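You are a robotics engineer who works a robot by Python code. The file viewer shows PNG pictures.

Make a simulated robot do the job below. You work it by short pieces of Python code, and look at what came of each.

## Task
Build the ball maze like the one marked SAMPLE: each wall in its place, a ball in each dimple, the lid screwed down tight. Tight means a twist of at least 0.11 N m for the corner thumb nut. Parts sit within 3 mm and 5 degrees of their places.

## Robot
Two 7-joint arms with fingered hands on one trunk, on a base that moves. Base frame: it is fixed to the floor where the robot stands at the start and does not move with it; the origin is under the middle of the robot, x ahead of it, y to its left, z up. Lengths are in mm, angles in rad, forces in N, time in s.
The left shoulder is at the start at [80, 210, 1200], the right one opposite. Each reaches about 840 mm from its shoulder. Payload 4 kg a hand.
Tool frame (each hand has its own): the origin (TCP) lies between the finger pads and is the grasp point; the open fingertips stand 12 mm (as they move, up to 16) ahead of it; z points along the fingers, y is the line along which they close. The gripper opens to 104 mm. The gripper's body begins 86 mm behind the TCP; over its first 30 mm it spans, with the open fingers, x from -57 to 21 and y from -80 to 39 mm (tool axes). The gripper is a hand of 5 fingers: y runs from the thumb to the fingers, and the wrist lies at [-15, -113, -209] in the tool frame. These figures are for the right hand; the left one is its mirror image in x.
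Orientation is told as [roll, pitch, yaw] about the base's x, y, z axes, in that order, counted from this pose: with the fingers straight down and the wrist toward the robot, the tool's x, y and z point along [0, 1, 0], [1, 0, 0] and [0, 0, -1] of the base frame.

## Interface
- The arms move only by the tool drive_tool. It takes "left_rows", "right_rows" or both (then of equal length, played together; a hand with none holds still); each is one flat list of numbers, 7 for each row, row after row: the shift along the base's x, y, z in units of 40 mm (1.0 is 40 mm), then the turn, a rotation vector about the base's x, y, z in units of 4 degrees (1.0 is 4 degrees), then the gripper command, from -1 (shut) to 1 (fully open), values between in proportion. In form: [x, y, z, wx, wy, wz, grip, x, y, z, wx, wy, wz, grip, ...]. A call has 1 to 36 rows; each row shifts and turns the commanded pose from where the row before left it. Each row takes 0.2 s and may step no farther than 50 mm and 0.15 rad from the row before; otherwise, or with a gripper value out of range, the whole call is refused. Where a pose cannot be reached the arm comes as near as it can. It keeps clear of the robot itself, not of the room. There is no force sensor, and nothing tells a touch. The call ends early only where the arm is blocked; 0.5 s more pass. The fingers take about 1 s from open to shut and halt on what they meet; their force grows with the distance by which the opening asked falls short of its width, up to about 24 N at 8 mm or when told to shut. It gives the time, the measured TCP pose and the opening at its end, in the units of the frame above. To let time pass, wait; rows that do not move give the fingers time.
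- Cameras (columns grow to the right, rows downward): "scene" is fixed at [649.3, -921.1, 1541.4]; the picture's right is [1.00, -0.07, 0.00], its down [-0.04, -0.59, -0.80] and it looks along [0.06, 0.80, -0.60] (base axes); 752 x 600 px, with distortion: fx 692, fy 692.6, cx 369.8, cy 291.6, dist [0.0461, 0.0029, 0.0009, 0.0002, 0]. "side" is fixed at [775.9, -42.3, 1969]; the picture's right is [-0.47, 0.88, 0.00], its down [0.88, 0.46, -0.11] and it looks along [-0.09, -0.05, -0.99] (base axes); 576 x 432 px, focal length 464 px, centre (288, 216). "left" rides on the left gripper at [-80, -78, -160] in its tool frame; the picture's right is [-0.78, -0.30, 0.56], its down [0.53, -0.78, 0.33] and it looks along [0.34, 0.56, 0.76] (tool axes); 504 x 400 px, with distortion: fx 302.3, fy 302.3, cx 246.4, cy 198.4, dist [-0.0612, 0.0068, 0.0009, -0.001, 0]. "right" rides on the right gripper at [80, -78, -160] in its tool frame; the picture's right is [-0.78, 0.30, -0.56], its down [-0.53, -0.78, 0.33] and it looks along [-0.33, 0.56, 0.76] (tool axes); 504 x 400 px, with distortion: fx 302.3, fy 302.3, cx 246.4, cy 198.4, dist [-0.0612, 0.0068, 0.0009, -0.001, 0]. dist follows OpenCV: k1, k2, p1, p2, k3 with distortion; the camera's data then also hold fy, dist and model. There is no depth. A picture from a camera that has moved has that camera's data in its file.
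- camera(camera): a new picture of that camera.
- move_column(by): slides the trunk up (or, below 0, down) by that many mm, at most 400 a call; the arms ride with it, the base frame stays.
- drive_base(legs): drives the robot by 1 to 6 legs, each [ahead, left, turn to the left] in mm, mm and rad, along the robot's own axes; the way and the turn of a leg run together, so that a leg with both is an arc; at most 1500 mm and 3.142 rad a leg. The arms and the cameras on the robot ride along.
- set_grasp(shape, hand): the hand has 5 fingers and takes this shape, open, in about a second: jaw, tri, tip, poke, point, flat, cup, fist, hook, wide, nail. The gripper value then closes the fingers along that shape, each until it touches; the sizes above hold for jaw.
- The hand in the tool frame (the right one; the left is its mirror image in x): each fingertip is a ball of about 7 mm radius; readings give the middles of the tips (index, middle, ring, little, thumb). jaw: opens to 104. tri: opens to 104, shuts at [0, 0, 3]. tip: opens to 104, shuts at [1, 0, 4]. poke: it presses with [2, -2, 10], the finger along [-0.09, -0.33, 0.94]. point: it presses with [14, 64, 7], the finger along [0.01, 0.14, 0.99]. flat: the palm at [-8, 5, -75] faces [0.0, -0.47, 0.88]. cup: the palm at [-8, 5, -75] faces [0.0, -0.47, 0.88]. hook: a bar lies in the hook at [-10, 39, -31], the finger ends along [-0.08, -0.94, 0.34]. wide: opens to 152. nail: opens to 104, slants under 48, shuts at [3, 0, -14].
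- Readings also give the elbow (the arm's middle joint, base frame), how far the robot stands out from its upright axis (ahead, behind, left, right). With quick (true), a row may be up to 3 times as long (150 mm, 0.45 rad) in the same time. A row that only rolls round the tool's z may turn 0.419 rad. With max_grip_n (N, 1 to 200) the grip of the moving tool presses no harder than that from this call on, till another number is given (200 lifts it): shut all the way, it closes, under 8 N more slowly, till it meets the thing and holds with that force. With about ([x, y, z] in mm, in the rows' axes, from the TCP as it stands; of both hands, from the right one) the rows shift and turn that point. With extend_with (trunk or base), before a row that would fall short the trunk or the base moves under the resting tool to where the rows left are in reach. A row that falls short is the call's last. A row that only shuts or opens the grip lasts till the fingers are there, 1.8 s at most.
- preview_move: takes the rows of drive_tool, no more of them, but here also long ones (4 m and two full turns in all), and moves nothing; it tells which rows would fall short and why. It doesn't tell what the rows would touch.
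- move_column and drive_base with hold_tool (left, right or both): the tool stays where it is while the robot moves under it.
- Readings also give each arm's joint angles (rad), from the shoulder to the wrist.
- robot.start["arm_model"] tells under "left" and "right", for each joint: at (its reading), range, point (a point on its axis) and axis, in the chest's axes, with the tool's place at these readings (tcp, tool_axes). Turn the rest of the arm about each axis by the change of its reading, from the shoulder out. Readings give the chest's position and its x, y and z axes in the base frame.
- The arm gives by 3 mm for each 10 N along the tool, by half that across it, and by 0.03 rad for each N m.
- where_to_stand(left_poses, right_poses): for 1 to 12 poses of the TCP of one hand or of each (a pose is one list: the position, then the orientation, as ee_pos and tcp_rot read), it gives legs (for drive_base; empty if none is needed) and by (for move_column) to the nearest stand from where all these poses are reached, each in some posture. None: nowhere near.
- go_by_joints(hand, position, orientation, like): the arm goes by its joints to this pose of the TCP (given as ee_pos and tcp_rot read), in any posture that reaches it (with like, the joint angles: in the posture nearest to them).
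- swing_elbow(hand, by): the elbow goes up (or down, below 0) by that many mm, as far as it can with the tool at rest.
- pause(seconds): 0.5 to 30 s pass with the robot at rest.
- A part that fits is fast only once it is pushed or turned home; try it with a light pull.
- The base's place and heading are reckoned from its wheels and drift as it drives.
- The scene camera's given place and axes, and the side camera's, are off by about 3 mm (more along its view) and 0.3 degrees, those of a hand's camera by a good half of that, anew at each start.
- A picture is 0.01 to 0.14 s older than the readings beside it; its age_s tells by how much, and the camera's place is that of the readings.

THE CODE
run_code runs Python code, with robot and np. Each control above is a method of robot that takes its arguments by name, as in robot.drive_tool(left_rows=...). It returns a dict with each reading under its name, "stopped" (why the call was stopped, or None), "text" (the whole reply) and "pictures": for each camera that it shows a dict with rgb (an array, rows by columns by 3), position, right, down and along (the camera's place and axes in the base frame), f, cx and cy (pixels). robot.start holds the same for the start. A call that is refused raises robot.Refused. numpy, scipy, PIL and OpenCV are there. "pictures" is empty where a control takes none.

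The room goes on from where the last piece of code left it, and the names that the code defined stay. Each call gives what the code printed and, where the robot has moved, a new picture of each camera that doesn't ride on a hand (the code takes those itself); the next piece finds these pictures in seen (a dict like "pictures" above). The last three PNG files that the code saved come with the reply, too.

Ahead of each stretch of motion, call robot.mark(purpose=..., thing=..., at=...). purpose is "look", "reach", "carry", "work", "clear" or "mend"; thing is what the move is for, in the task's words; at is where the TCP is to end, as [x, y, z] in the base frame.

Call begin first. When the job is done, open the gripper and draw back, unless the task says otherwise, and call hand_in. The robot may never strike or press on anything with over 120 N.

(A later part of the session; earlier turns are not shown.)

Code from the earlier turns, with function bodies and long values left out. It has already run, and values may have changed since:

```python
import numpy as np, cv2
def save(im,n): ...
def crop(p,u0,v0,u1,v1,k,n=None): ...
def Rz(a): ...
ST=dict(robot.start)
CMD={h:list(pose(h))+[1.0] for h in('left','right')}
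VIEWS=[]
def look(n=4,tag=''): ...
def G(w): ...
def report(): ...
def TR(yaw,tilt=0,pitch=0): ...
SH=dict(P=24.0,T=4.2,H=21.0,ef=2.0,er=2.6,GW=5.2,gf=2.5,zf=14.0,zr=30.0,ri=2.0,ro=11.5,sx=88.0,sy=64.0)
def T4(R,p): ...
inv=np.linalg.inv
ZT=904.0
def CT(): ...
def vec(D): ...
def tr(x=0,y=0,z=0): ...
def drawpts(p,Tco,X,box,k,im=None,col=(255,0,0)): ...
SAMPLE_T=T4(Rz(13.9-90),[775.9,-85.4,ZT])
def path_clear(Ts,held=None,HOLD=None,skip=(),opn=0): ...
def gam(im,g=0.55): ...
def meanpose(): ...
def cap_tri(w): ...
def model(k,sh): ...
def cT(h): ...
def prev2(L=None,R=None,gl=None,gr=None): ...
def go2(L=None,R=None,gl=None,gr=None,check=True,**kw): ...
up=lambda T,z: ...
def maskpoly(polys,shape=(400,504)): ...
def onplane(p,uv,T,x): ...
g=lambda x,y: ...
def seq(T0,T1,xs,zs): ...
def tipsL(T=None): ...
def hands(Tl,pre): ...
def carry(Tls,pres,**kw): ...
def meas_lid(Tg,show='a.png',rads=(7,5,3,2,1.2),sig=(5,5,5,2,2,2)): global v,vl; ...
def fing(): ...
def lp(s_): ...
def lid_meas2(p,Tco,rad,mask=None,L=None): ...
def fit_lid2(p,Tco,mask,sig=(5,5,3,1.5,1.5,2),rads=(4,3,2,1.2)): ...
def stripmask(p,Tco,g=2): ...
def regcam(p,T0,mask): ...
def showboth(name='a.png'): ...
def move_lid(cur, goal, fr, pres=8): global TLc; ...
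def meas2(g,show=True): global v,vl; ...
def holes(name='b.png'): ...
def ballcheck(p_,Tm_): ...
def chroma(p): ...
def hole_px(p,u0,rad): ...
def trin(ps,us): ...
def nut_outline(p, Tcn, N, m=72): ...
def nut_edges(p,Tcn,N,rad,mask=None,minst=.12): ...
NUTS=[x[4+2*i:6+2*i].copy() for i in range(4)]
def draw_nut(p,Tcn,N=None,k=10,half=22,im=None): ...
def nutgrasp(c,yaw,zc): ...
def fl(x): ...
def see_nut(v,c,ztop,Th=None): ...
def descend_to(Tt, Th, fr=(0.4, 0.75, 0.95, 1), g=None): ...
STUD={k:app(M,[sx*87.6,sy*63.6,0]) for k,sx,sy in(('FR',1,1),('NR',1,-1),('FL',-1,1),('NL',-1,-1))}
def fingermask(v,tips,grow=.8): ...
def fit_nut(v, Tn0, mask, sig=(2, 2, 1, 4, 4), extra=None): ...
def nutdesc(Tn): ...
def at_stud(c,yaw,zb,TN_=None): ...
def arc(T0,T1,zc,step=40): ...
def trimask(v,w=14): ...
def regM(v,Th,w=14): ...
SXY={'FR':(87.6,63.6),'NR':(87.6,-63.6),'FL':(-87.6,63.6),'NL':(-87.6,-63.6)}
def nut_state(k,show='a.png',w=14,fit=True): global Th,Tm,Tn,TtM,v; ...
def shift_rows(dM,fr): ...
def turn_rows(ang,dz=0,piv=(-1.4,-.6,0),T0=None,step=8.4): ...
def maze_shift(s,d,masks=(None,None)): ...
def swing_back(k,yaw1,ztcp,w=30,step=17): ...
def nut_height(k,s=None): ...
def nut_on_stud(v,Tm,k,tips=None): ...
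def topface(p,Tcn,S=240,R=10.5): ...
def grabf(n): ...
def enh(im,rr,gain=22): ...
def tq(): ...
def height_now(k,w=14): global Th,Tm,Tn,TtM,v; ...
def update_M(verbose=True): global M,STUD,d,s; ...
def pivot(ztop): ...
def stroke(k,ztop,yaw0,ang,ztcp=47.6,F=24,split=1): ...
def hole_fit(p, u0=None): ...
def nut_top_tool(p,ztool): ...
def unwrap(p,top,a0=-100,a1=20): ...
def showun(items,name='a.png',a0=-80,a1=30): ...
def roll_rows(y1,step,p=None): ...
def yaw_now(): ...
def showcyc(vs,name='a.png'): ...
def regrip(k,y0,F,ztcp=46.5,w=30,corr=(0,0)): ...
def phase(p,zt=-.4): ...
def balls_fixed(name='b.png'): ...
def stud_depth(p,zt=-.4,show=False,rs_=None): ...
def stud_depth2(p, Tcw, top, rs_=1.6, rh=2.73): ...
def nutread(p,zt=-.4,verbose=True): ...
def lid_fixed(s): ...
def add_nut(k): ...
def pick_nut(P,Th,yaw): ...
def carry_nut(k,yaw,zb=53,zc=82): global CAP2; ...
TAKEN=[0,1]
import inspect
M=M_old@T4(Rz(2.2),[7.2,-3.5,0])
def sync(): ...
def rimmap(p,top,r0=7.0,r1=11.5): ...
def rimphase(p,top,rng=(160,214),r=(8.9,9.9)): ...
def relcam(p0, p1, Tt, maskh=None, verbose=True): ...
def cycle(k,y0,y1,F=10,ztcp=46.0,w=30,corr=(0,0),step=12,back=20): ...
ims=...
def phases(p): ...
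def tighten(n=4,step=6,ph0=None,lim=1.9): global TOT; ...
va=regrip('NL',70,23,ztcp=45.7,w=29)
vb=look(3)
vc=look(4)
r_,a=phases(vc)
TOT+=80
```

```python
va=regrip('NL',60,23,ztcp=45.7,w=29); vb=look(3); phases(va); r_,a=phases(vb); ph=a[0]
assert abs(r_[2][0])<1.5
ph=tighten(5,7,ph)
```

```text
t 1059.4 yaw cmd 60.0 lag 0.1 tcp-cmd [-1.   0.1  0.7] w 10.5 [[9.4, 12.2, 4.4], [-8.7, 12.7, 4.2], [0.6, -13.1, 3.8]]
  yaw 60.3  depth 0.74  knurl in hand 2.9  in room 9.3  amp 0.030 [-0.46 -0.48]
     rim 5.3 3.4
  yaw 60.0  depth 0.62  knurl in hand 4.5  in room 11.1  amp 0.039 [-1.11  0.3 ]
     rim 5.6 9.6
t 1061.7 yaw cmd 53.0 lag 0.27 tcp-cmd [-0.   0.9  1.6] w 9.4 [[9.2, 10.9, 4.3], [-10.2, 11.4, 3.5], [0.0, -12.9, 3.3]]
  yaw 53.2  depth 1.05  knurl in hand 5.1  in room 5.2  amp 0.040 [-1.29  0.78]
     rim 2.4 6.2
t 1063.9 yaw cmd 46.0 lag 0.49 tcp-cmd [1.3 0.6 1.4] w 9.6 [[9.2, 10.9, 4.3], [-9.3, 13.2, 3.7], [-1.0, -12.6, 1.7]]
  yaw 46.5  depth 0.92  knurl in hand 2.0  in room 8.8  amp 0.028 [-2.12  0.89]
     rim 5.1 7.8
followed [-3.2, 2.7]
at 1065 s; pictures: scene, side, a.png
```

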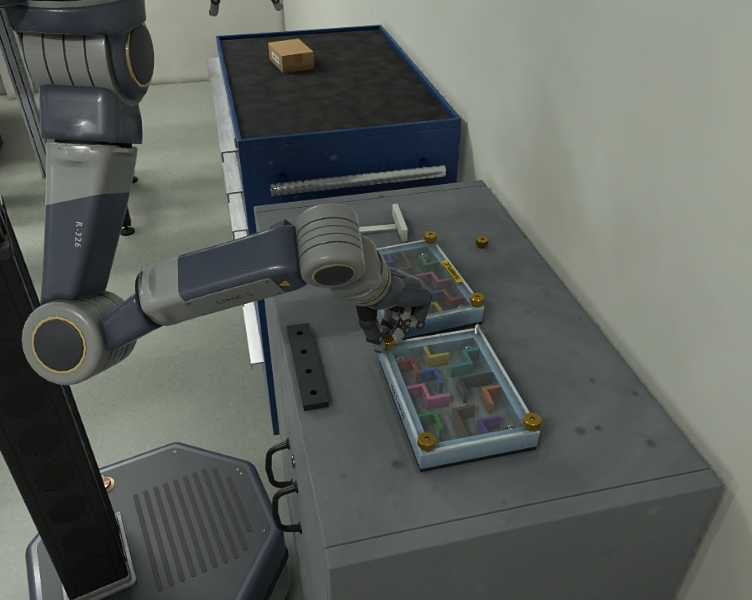

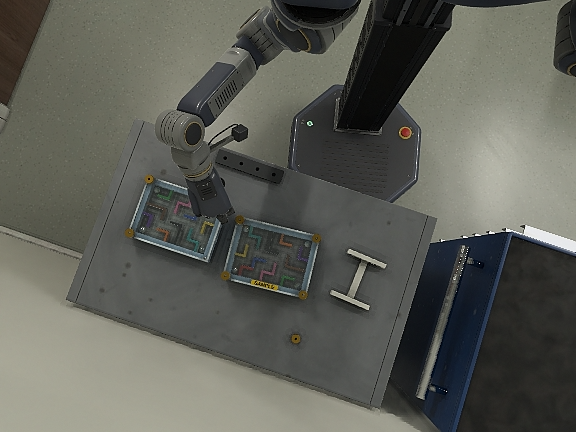

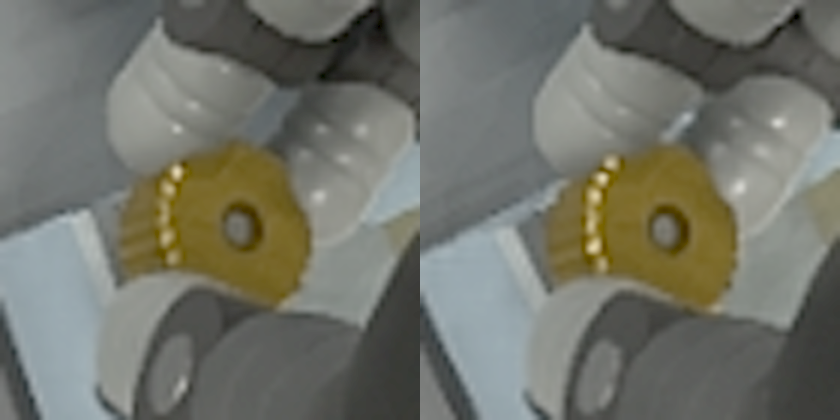

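```python
def recentre(F=23,w=24,nom=(.1,-.1)):
    go2(None,[cT('right')],None,[G(w)],check=False); p=look(3); r_,a=phases(p); t=r_[2]
    T=cT('right').copy(); T[:3,3]+=T[:3,:3]@np.array([t[0]-nom[0],t[1]-nom[1],0])
    go2(None,[T],None,[-1],check=False,max_grip_n=F); tq(); p=look(3); r_,a=phases(p); return a[0],r_[2]
ph,t=recentre()
assert abs(t[0])<1.5
ph=tighten(4,6,ph)
```

```text
yaw 46.3  depth 1.03  knurl in hand 3.0  in room 10.1  amp 0.020 [-1.79  1.68]
     rim 3.0 6.4
t 1069.9 yaw cmd 46.0 lag 0.38 tcp-cmd [0.7 0.3 2.1] w 12.8 [[8.5, 13.1, 5.1], [-9.0, 12.9, 4.0], [0.1, -16.9, 2.9]]
  yaw 46.3  depth 0.71  knurl in hand 3.6  in room 10.6  amp 0.018 [ 0.44 -1.63]
     rim 9.7 1.5
t 1072.0 yaw cmd 40.0 lag 0.44 tcp-cmd [0.3 0.3 1.9] w 10.2 [[9.1, 10.7, 4.4], [-8.9, 11.3, 2.4], [-1.1, -14.5, 3.0]]
  yaw 40.3  depth 0.77  knurl in hand 11.5  in room 11.2  amp 0.029 [-0.2  -0.63]
     rim 5.6 3.7
t 1073.8 yaw cmd 34.0 lag 0.31 tcp-cmd [-0.2 -0.5  1.5] w 10.1 [[9.1, 10.7, 4.4], [-8.9, 11.3, 2.4], [-1.1, -14.5, 3.0]]
  yaw 34.3  depth 0.74  knurl in hand 10.9  in room 3.2  amp 0.031 [ 0.06 -0.59]
     rim 11.8 9.9
t 1075.5 yaw cmd 28.0 lag 0.39 tcp-cmd [ 0.5 -0.8  1.5] w 10.1 [[9.1, 10.7, 4.4], [-8.9, 11.3, 2.4], [-0.4, -14.1, 3.2]]
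  yaw 28.4  depth 0.71  knurl in hand 11.8  in room 10.1  amp 0.011 [ 0.07 -0.34]
     rim 5.3 2.4
t 1077.3 yaw cmd 22.0 lag 0.51 tcp-cmd [ 0.7 -0.3  2. ] w 10.1 [[9.1, 10.7, 4.4], [-8.9, 11.3, 2.4], [-0.4, -14.1, 3.2]]
  yaw 22.5  depth 0.72  knurl in hand 12.5  in room 3.3  amp 0.008 [ 0.38 -0.7 ]
     rim 10.7 2.9
followed [9.2, 6.2, 6.8, 5.4]
at 1078 s; pictures: scene, side, a.png
```

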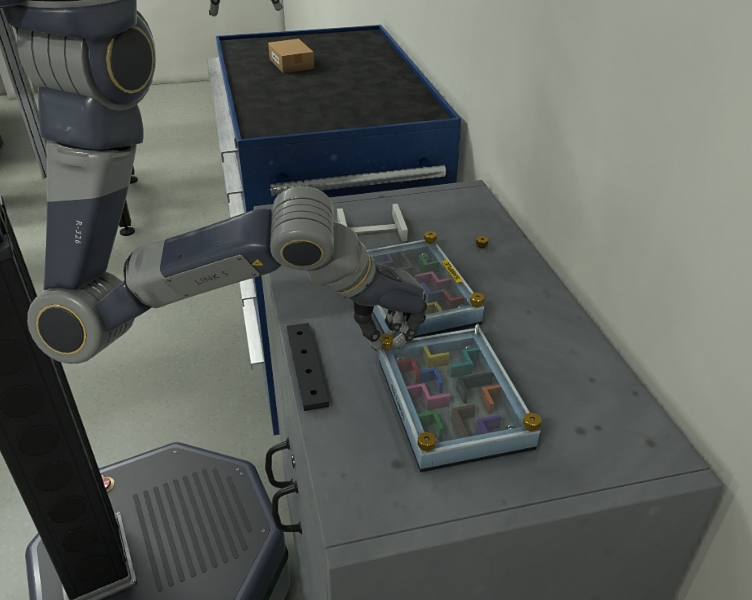

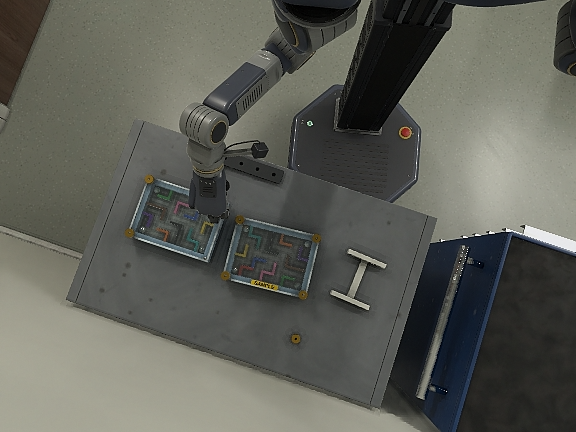

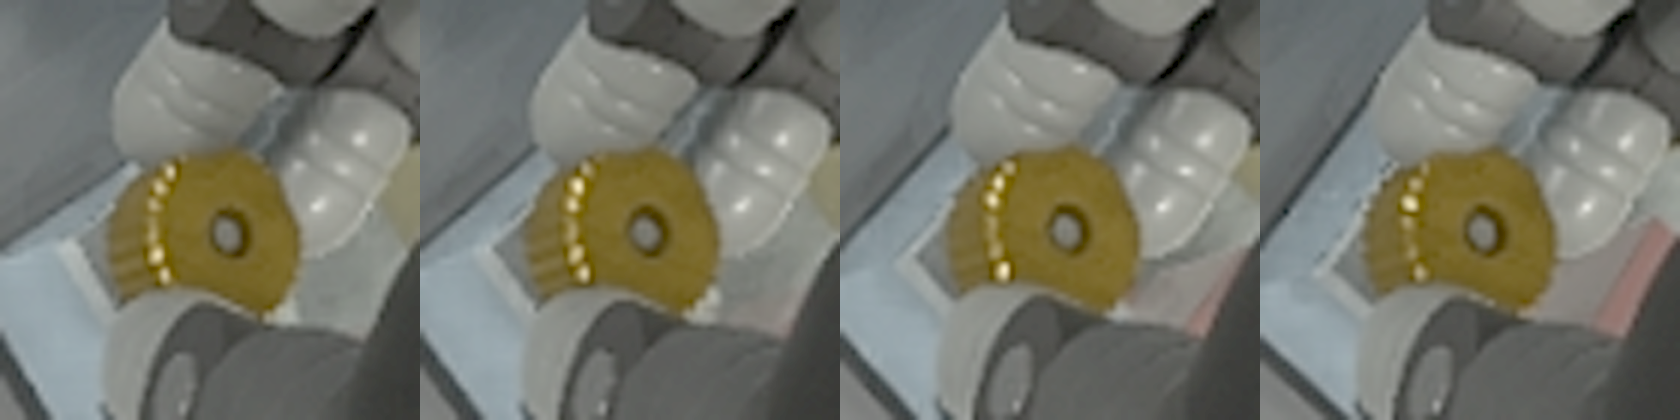

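```python
ph=tighten(5,7,ph)
```

```text
t 1080.5 yaw cmd 15.0 lag 0.58 tcp-cmd [ 0.4 -0.8  2.2] w 9.5 [[9.1, 10.7, 4.4], [-8.5, 10.2, 3.6], [-0.4, -14.1, 3.2]]
  yaw 15.6  depth 0.99  knurl in hand 11.0  in room 8.8  amp 0.017 [ 0.8  -0.87]
     rim 4.0 3.0
t 1082.6 yaw cmd 8.0 lag 0.61 tcp-cmd [ 0.5 -0.6  1.9] w 9.6 [[9.1, 10.7, 4.4], [-8.5, 10.2, 3.6], [1.0, -14.2, 3.6]]
  yaw 8.6  depth 0.97  knurl in hand 12.0  in room 3.4  amp 0.005 [ 0.79 -0.76]
     rim 11.3 1.5
t 1084.3 yaw cmd 1.0 lag 0.45 tcp-cmd [ 0.8 -0.3  2.2] w 9.6 [[9.1, 10.7, 4.4], [-8.5, 10.2, 3.6], [1.0, -14.2, 3.6]]
  yaw 1.4  depth 1.12  knurl in hand 6.3  in room 4.9  amp 0.003 [ 0.76 -0.65]
     rim 4.5 1.8
t 1086.2 yaw cmd -6.0 lag 0.32 tcp-cmd [0.3 0.1 1.8] w 9.6 [[9.1, 10.7, 4.4], [-8.5, 10.2, 3.6], [1.0, -14.2, 3.6]]
  yaw -5.7  depth 1.05  knurl in hand 9.0  in room 1.4  amp 0.003 [ 0.76 -0.7 ]
     rim 10.7 5.7
t 1088.2 yaw cmd -13.0 lag 0.69 tcp-cmd [1.1 0.  1.7] w 9.4 [[10.5, 10.9, 3.8], [-8.5, 10.2, 3.6], [0.1, -13.6, 3.0]]
  yaw -12.4  depth 0.95  knurl in hand 5.8  in room 4.9  amp 0.013 [ 1.38 -0.25]
     rim 1.6 3.9
followed [6.6, 7.3, 6.5, 6.2, 4.2]
at 1089 s; pictures: scene, side, a.png
```

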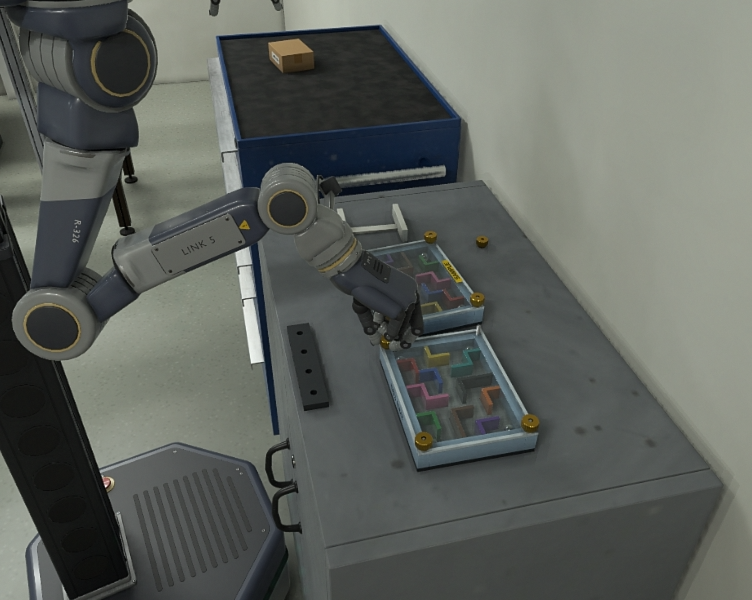

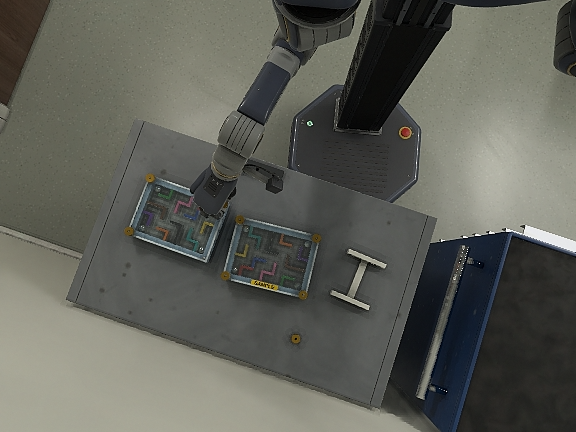

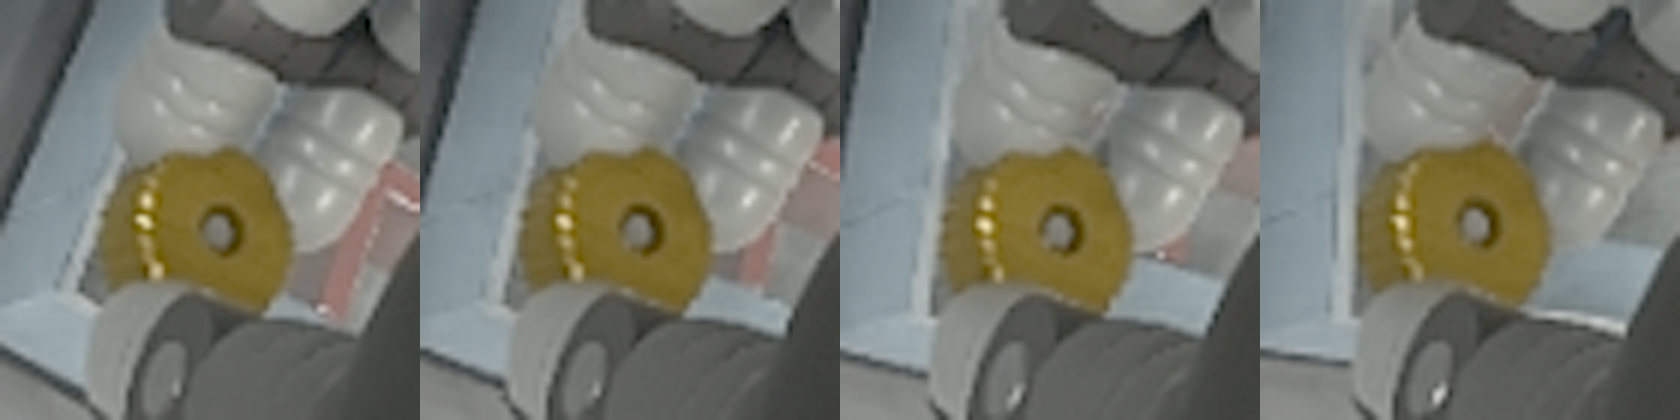

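```python
pL=look(4); Th=meanpose()
go2(None,[cT('right')],None,[G(29)],check=False); tq(); pU=look(4); phases(pU)
M_old=M.copy(); c=STUD['NL']; M=tr(c[0]+1.5,c[1],0)@T4(Rz(-1.3),[0,0,0])@tr(-c[0],-c[1],0)@M
update_M(); update_M(); sync(); print(vec(M).round(2),{k:STUD[k][:2].round(1) for k in STUD})
x=relcam(pL,pU,Th)
save(gam(cv2.resize(np.hstack([pL['rgb'],pU['rgb']]).astype(np.uint8),None,fx=1.9,fy=1.9,interpolation=cv2.INTER_CUBIC)),'a.png')
```

```text
t 1093.2 yaw cmd -13.0 lag 0.31 tcp-cmd [ 0.6 -0.3  1.8] w 31.0 [[9.2, 22.2, 3.9], [-9.3, 20.3, 3.5], [0.7, -22.8, 3.2]]
  yaw -12.7  depth 0.84  knurl in hand 0.8  in room 0.1  amp 0.008 [1.14 0.47]
     rim 5.0 2.3
maze shift [ 1.73 -0.16 -1.74] [0.08 0.07 0.07] 0.18
maze shift [ 0.31 -0.1  -0.16] [0.08 0.07 0.07] 0.18
[ 795.4  -313.34  900.64    0.      0.    -82.84] {'FR': array([ 869.4, -392.3]), 'NR': array([ 743.2, -408.2]), 'FL': array([ 847.6, -218.5]), 'NL': array([ 721.4, -234.3])}
move mm [-0.16 -1.14 -0.9 ] turn deg [-0.004 -0.057 -0.427] n 67381 far 6208 -> torque 0.248
at 1101 s; pictures: scene, side, a.png
```

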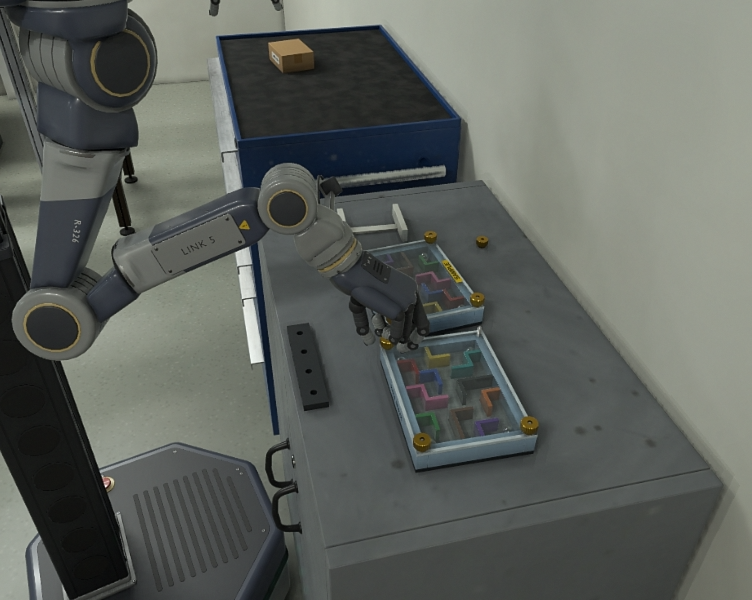

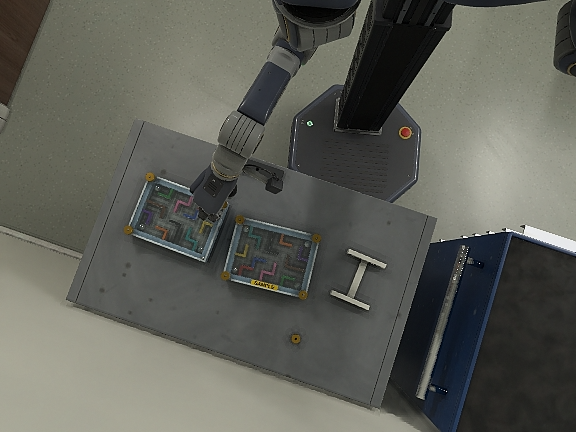

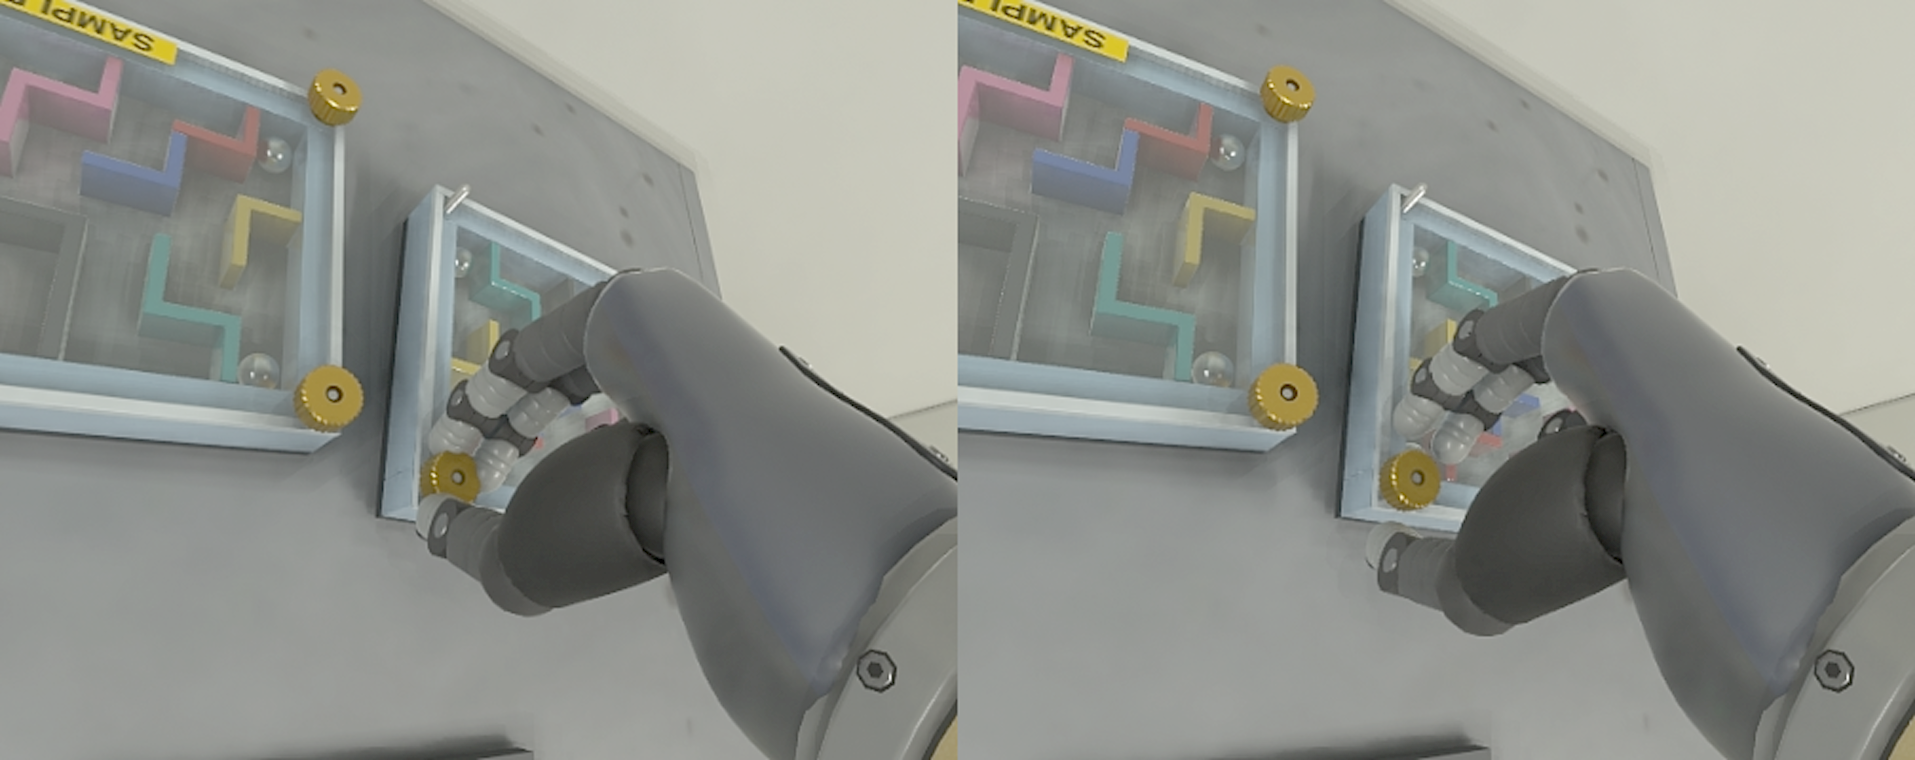

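```python
src=inspect.getsource(relcam).replace("I0=g[0][ys,xs][keep]; far=t>600","I0=g[0][ys,xs][keep]; far=t>600; ok=~((abs(Xm[:,0])<112)&(abs(Xm[:,1])<88)); X=X[ok]; I0=I0[ok]").replace("t=np.where(inm,t,","Xs=app(inv(SAMPLE_T),X); inm=inm|((abs(Xs[:,0])<100)&(abs(Xs[:,1])<76)); t=np.where(inm,t,").replace('def relcam','def relcam2')
exec(src); x=relcam2(pL,pU,Th)
Tm=regM(pU,meanpose(),30); print(stud_depth2(pU,Tm,[*SXY['NL'],47.5]))
Tcs=inv(meanpose()@CT())@SAMPLE_T
for k in('NR','FR'): print('sample',k,stud_depth2(pU,Tcs,[*SXY[k],47.5]))
add_nut('NL'); CAP2=cap_tri(34)
for yaw in(-40,-20,0,20,45,70):
    TG=nutgrasp(NUTS[3],yaw,ZT+9.8); print(yaw,path_clear([TG,up(TG,30)],skip=('nut0','nut1','nut2','nut3')), prev2(None,[up(cT('right'),40),up(TG,70),TG])[:100].split('\n')[0])
```

```text
move mm [-0.35 -1.09 -0.27] turn deg [-0.069  0.038 -0.457] n 67381 far 6208 -> torque 0.266
 reg [np.float64(4.85), np.float64(4.85), np.float64(4.85), np.float64(4.85), np.float64(4.85), np.float64(4.85)] [-0.96  0.46  0.17  0.   -0.   -0.14]
(array([241.85366192, 250.88837723,   0.84259521,   0.51368377,   0.27632788]), np.float64(2.9674748381025653))
sample NR (array([173.80668012, 206.04671216,   1.05772496,   0.38592287,   0.36787164]), np.float64(6.254640330976639))
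sample FR (array([175.86181392,  44.18888096,   1.21752373,   0.43467776,   0.52140776]), np.float64(4.589881577456532))
-40 [(2.1, 0, 'idxtip', 'table'), (45.3, 0, 'l2', 'snut'), (51.4, 0, 'idx3', 'roomwall'), (52.8, 0, 'l2', 'sample')] every row is in reach
-20 [(2.1, 0, 'idxtip', 'table'), (42.9, 0, 'th3', 'snut'), (46.6, 0, 'idx3', 'roomwall'), (52.0, 0, 'th3', 'sample')] every row is in reach
0 [(2.1, 0, 'idxtip', 'table'), (33.1, 0, 'th3', 'snut'), (42.8, 0, 'th3', 'sample'), (43.9, 0, 'm1', 'roomwall')] every row is in reach
20 [(2.1, 0, 'idxtip', 'table'), (31.3, 0, 'th3', 'snut'), (40.7, 0, 'm1', 'roomwall'), (40.7, 0, 'th3', 'sample')] every row is in reach
45 [(2.1, 0, 'idxtip', 'table'), (35.9, 0, 'p1', 'roomwall'), (37.0, 0, 'th3', 'snut'), (45.8, 0, 'th3', 'sample')] every row is in reach
70 [(2.1, 0, 'idxtip', 'table'), (30.0, 0, 'p1', 'roomwall'), (51.7, 0, 'th3', 'snut'), (57.4, 0, 'th3', 'sample')] every row is in reach
at 1106 s; pictures: scene, side
```

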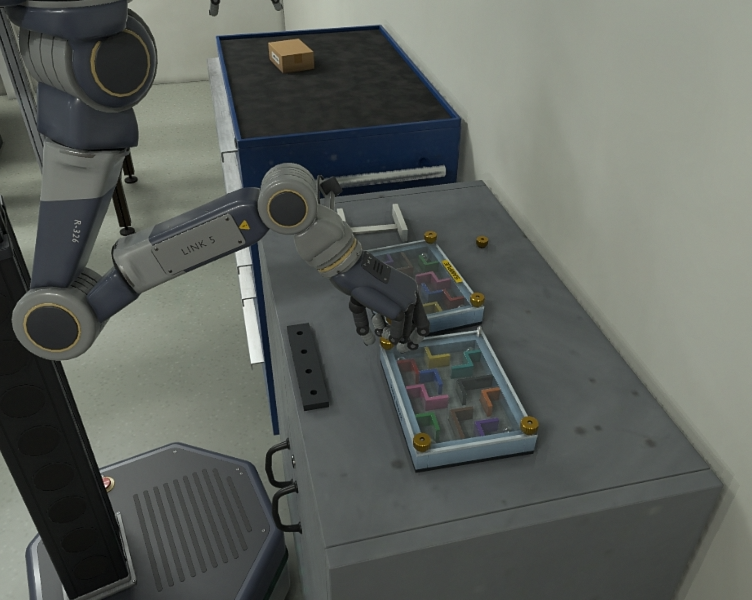

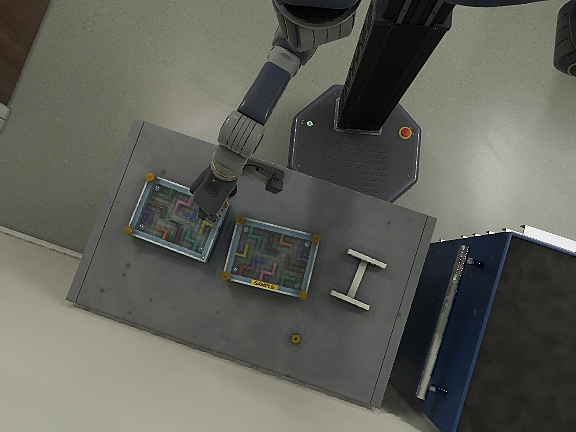

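```python
YW=20; T0=cT('right'); TG=nutgrasp(NUTS[3],YW,ZT+9.8); T1=up(TG,34); T1[:3,3]-=[.8,0,1.5]
Ts=[up(T0,7),up(T0,24)]+arc(up(T0,24),T1,ZT+88); gs=list(np.linspace(G(30),G(34),len(Ts)))
pc=path_clear(Ts[1:],skip=('nut0','nut1','nut2')); print(len(Ts),pc); assert pc[0][0]>8
robot.mark(purpose='reach',thing='corner thumb nut',at=[float(x) for x in TG[:3,3]])
go2(None,Ts,None,gs); report()
v=look(4); P,uh,Th=see_nut(v,NUTS[3],ZT+13.8); print(P.round(2),uh)
save(gam(cv2.resize(v['rgb'],None,fx=2,fy=2,interpolation=cv2.INTER_CUBIC)),'a.png')
```

```text
12 [(13.1, 0, 'm3', 'onNL'), (19.9, 10, 'idxtip', 'nut3'), (21.4, 0, 'm3', 'stud'), (28.3, 0, 'idxtip', 'rim')]
t 1108.9 tcp [911.5  47.  947.2] [-0.17  0.06 20.17] | cam [912.   45.7 947.1] [-0.22 -0.14 20.25] | cmd [909.4  47.4 946.4] [ 0.  0. 20.] 
  w 34.9 tips [9.3, 23.6, 4.2] [0.0, -24.0, 3.3] elbow [523.9, -49.8, 1066.0] q [-0.442, 0.668, 0.654, 1.286, -0.286, -1.187, -0.188] chest z 1309.9
[911.31  46.61 914.44] [217.21996707 261.36776769]
at 1110 s; pictures: scene, side, a.png
```

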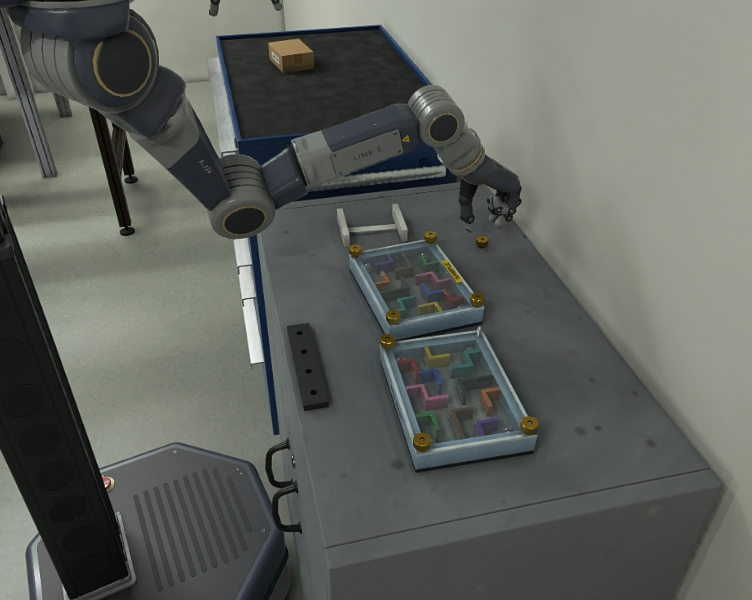

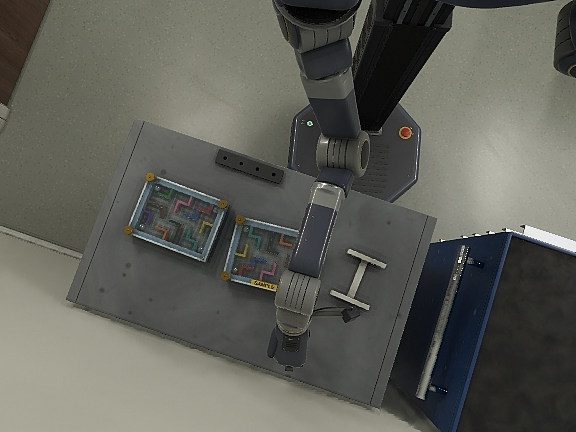

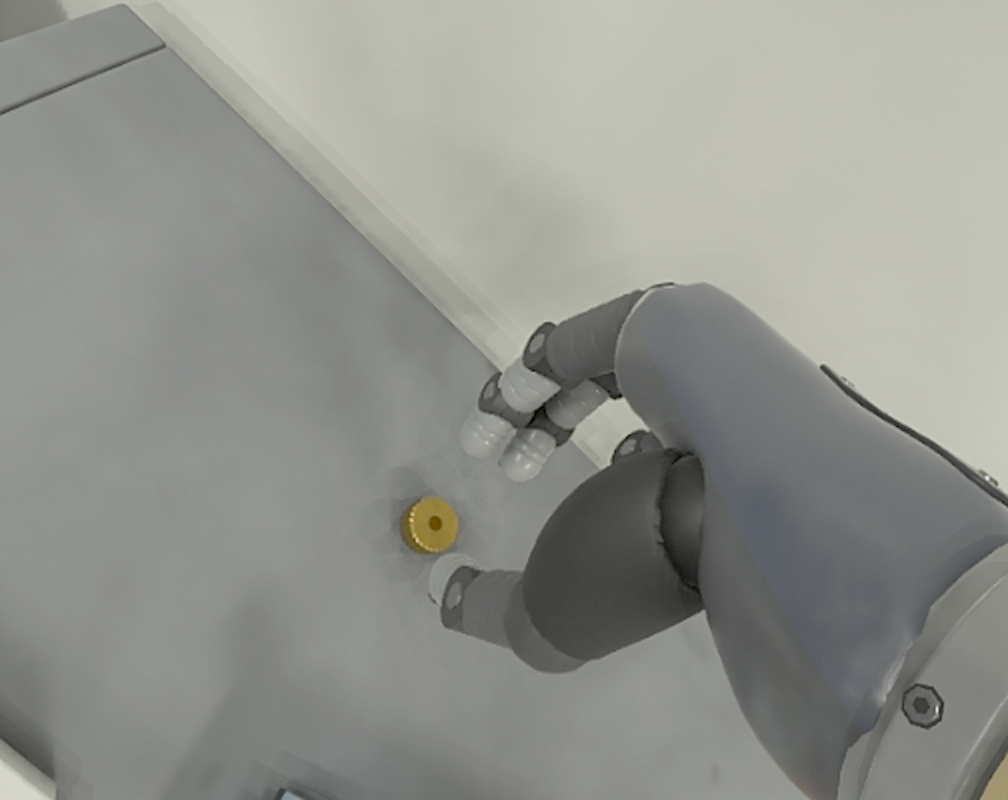

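```python
TN=pick_nut(P,Th,YW); TAKEN.append(3); report()
v=look(4); Tn,x_,nn,mad=fit_nut(v,TN,fingermask(v,v['tips']),sig=(2,2,.1,5,5)); print(nutdesc(Tn),nn,round(mad,2))
save(gam(crop(v,195,205,295,305,9)),'b.png')
update_M(); sync(); print(vec(M).round(2),{k:STUD[k][:2].round(1) for k in STUD})
balls_fixed()
```

```text
nut top in tool [-1.43  2.27 -0.5 ]
13.7 [[8.5, 11.0, 4.2], [-9.0, 13.3, 2.8], [0.0, -18.4, 3.0]]
held top [-1.03 -2.36 -0.41]
t 1114.7 tcp [907.6  47.6 913.8] [-0.11  0.06 20.17] | cam [908.9  47.4 914.3] [-0.19 -0.13 20.17] | cmd [907.9  47.6 913.3] [ 0.18  0.05 19.81] 
  w 13.7 tips [8.5, 11.0, 4.2] [0.0, -18.4, 3.0] elbow [515.7, -52.0, 1060.0] q [-0.463, 0.627, 0.689, 1.236, -0.278, -1.093, -0.183] chest z 1309.9
('top', array([-1.4 , -1.17, -0.41]), 'bottom', array([-0.63, -1.59, 13.36]), 'tilt', array([ 3.2, -1.7])) 42 0.21
maze shift [ 0.29 -0.09 -0.17] [0.08 0.07 0.07] 0.17
[ 795.41 -313.34  900.64    0.      0.    -82.87] {'FR': array([ 869.4, -392.4]), 'NR': array([ 743.2, -408.2]), 'FL': array([ 847.6, -218.5]), 'NL': array([ 721.4, -234.3])}
at 1119 s; pictures: scene, side, b.png
```

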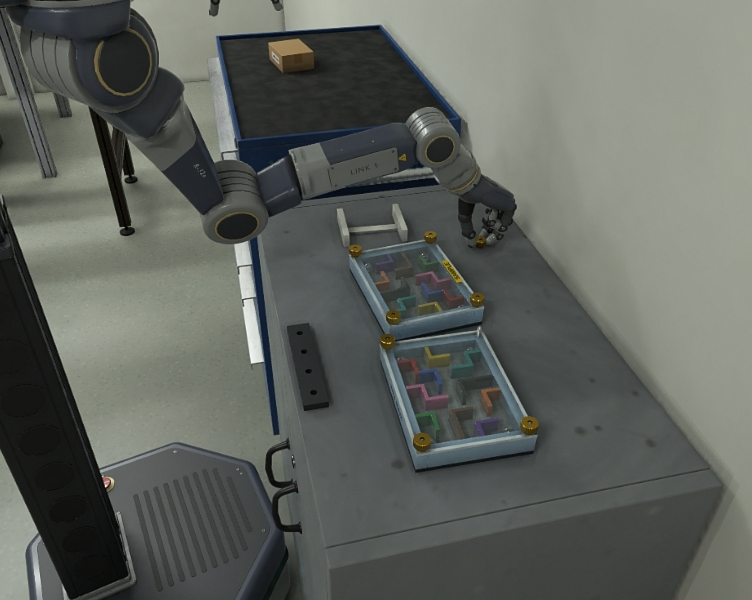

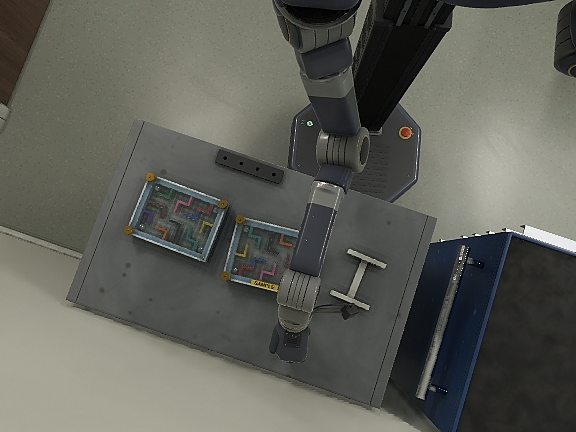

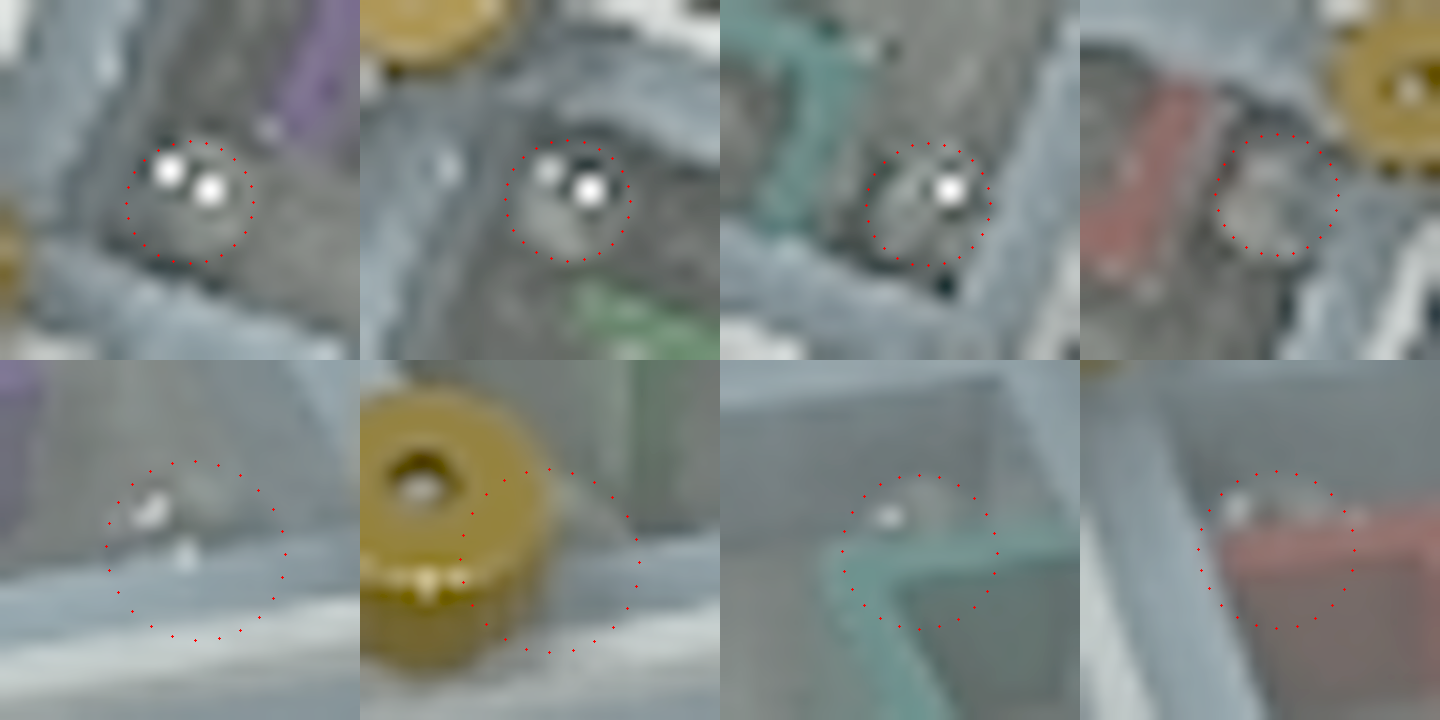

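```python
v=look(3); print(ST['right_grip_width'],[ST['right_fingertips'][i] for i in(0,1,4)])
Tn,x_,nn,mad=fit_nut(v,TN,fingermask(v,v['tips']),sig=(2,2,.1,5,5)); print(nutdesc(Tn),nn,round(mad,2))
save(gam(np.hstack([crop(p,195,205,295,305,6) for p in VIEWS[-3:]])),'a.png')
```

```text
13.7 [[8.5, 11.0, 4.2], [-9.0, 13.3, 2.8], [0.0, -18.4, 3.0]]
('top', array([-1.44, -1.32, -0.41]), 'bottom', array([-0.63, -1.54, 13.36]), 'tilt', array([ 3.4, -0.9])) 42 0.19
at 1122 s; pictures: a.png
```

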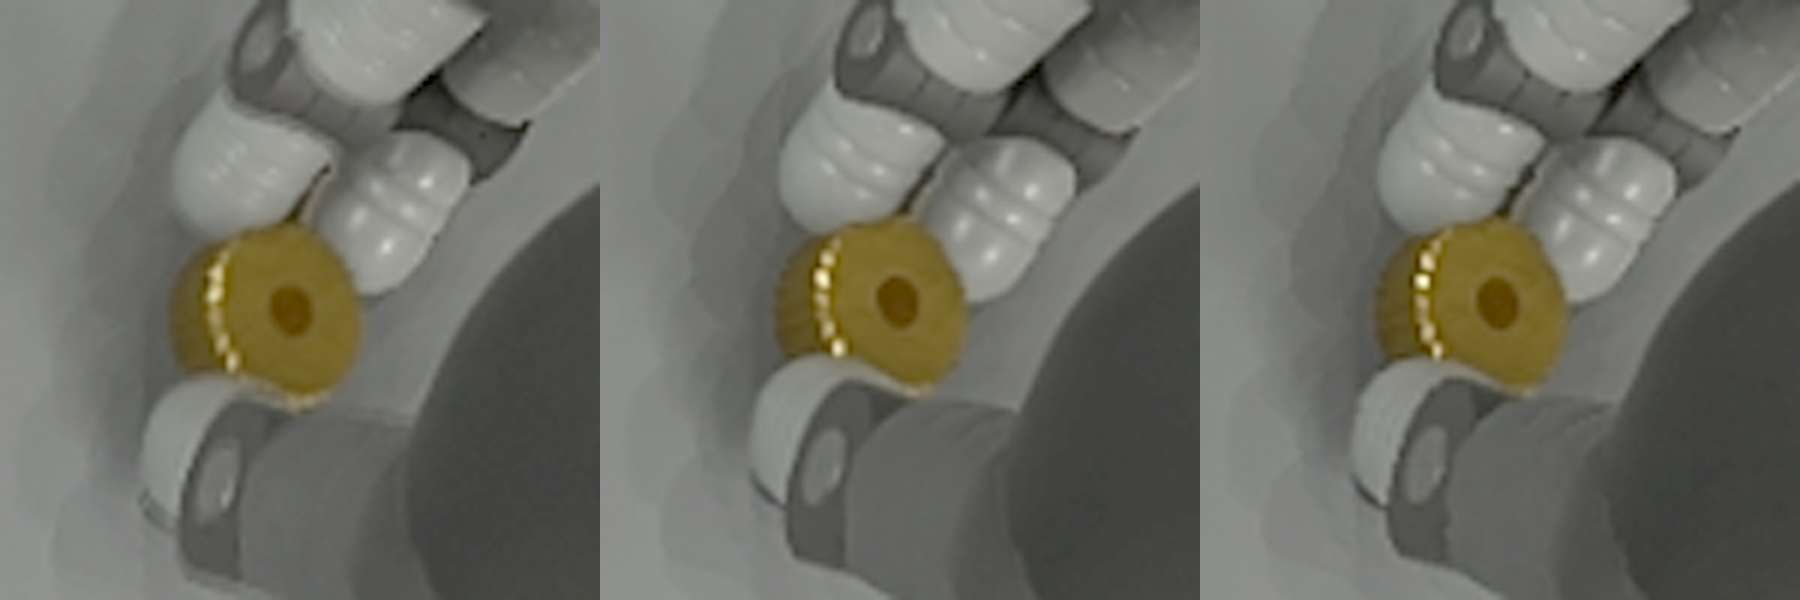

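```python
TN=Tn.copy()
T0=cT('right'); T1=at_stud(STUD['FL'],70,53); T2=up(T1,-18)
print(prev2(None,[up(T0,60),up(T1,20),T2,T4(TR(-15),T2[:3,3]),T4(TR(-100),T2[:3,3]),T4(TR(-15),T2[:3,3]),T2]).split('\n')[0])
carry_nut('FL',70,zb=52,zc=92)
b=nut_state('FL')
```

```text
every row is in reach
12 [(10.3, 9, 'thumbtip', 'stud'), (23.3, 9, 'thumbtip', 'rim'), (25.8, 9, 'idxtip', 'snut'), (25.9, 9, 'thumbtip', 'teal')]
t 1126.9 tcp [ 846.  -216.8  967. ] [ 0.06 -0.11 70.24] | cam [ 847.7 -217.1  966.5] [ 0.08 -0.27 70.2 ] | cmd [ 846.8 -216.9  964.5] [ 0.  0. 70.] 
  w 13.0 tips [7.9, 10.7, 3.8] [0.1, -14.9, 2.7] elbow [594.6, -160.9, 1070.0] q [0.314, 0.698, 0.674, 1.318, 0.251, -1.972, -1.6] chest z 1309.9
 reg [np.float64(4.16), np.float64(4.15), np.float64(4.15), np.float64(4.15), np.float64(3.43), np.float64(3.26)] [ 0.97  0.69  1.26 -2.09 -0.39  0.18]
('top', array([-1.13, -1.26, -0.44]), 'bottom', array([ 0.37, -1.89, 13.27]), 'tilt', array([ 6.2, -2.6])) 33 0.23
held-model bottom rel stud [-0.35 -3.11 55.05] fitted [-0.48 -4.15 55.1 ] w 13.0 [[7.9, 10.7, 3.8], [-9.1, 13.3, 3.8], [0.1, -14.9, 2.7]]
at 1130 s; pictures: scene, side, a.png
```

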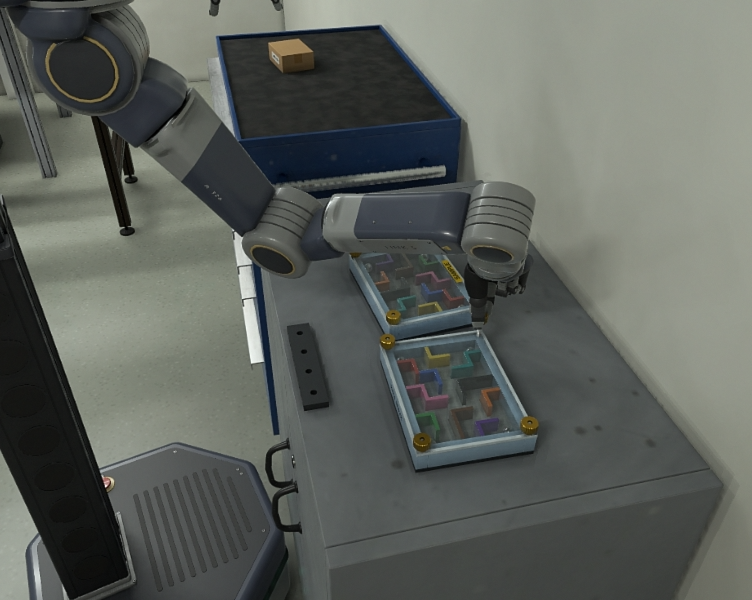

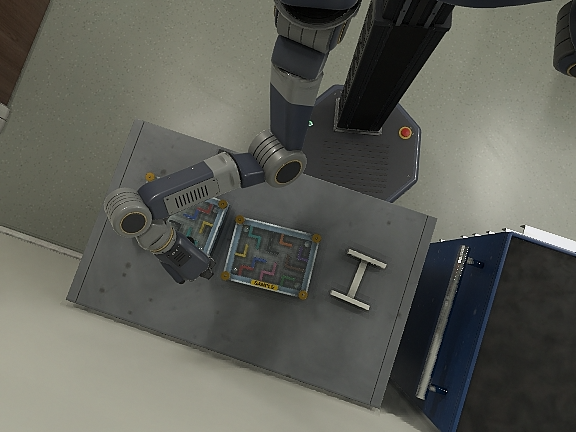

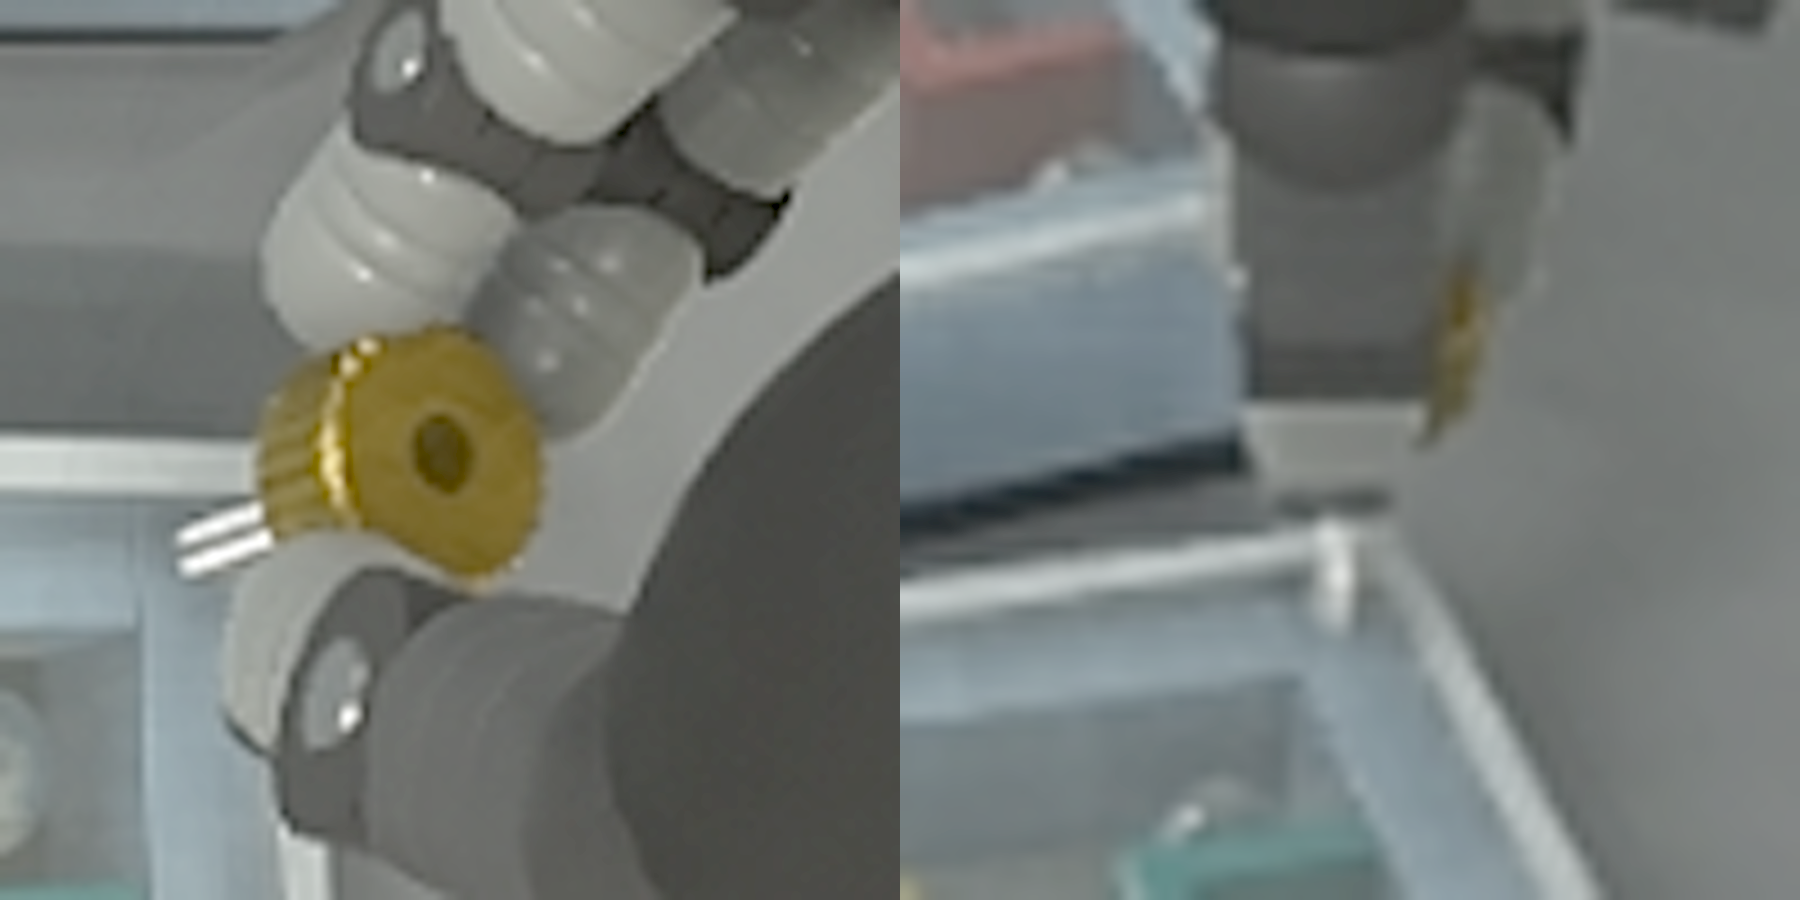

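```python
Tp=inv(Th@CT())@M
def studpts(k): return np.array([[SXY[k][0]+2*np.cos(a),SXY[k][1]+2*np.sin(a),z] for z in(34.1,46.8) for a in np.linspace(0,6.28,16)])
A_,B_,_=model('maze',SH); E_=np.vstack([A_+(B_-A_)*f for f in np.linspace(0,1,25)])
ims=[]
for T in(Tp,Tm):
    ims.append(drawpts(v,T,np.vstack([studpts('FL'),E_]),(130,200,280,330),6))
save(gam(np.hstack(ims)),'a.png'); print(vec(inv(Tp)@Tm).round(2))
```

```text
[ 0.97  0.69  1.26 -2.09 -0.39  0.18]
at 1130 s; pictures: a.png
```

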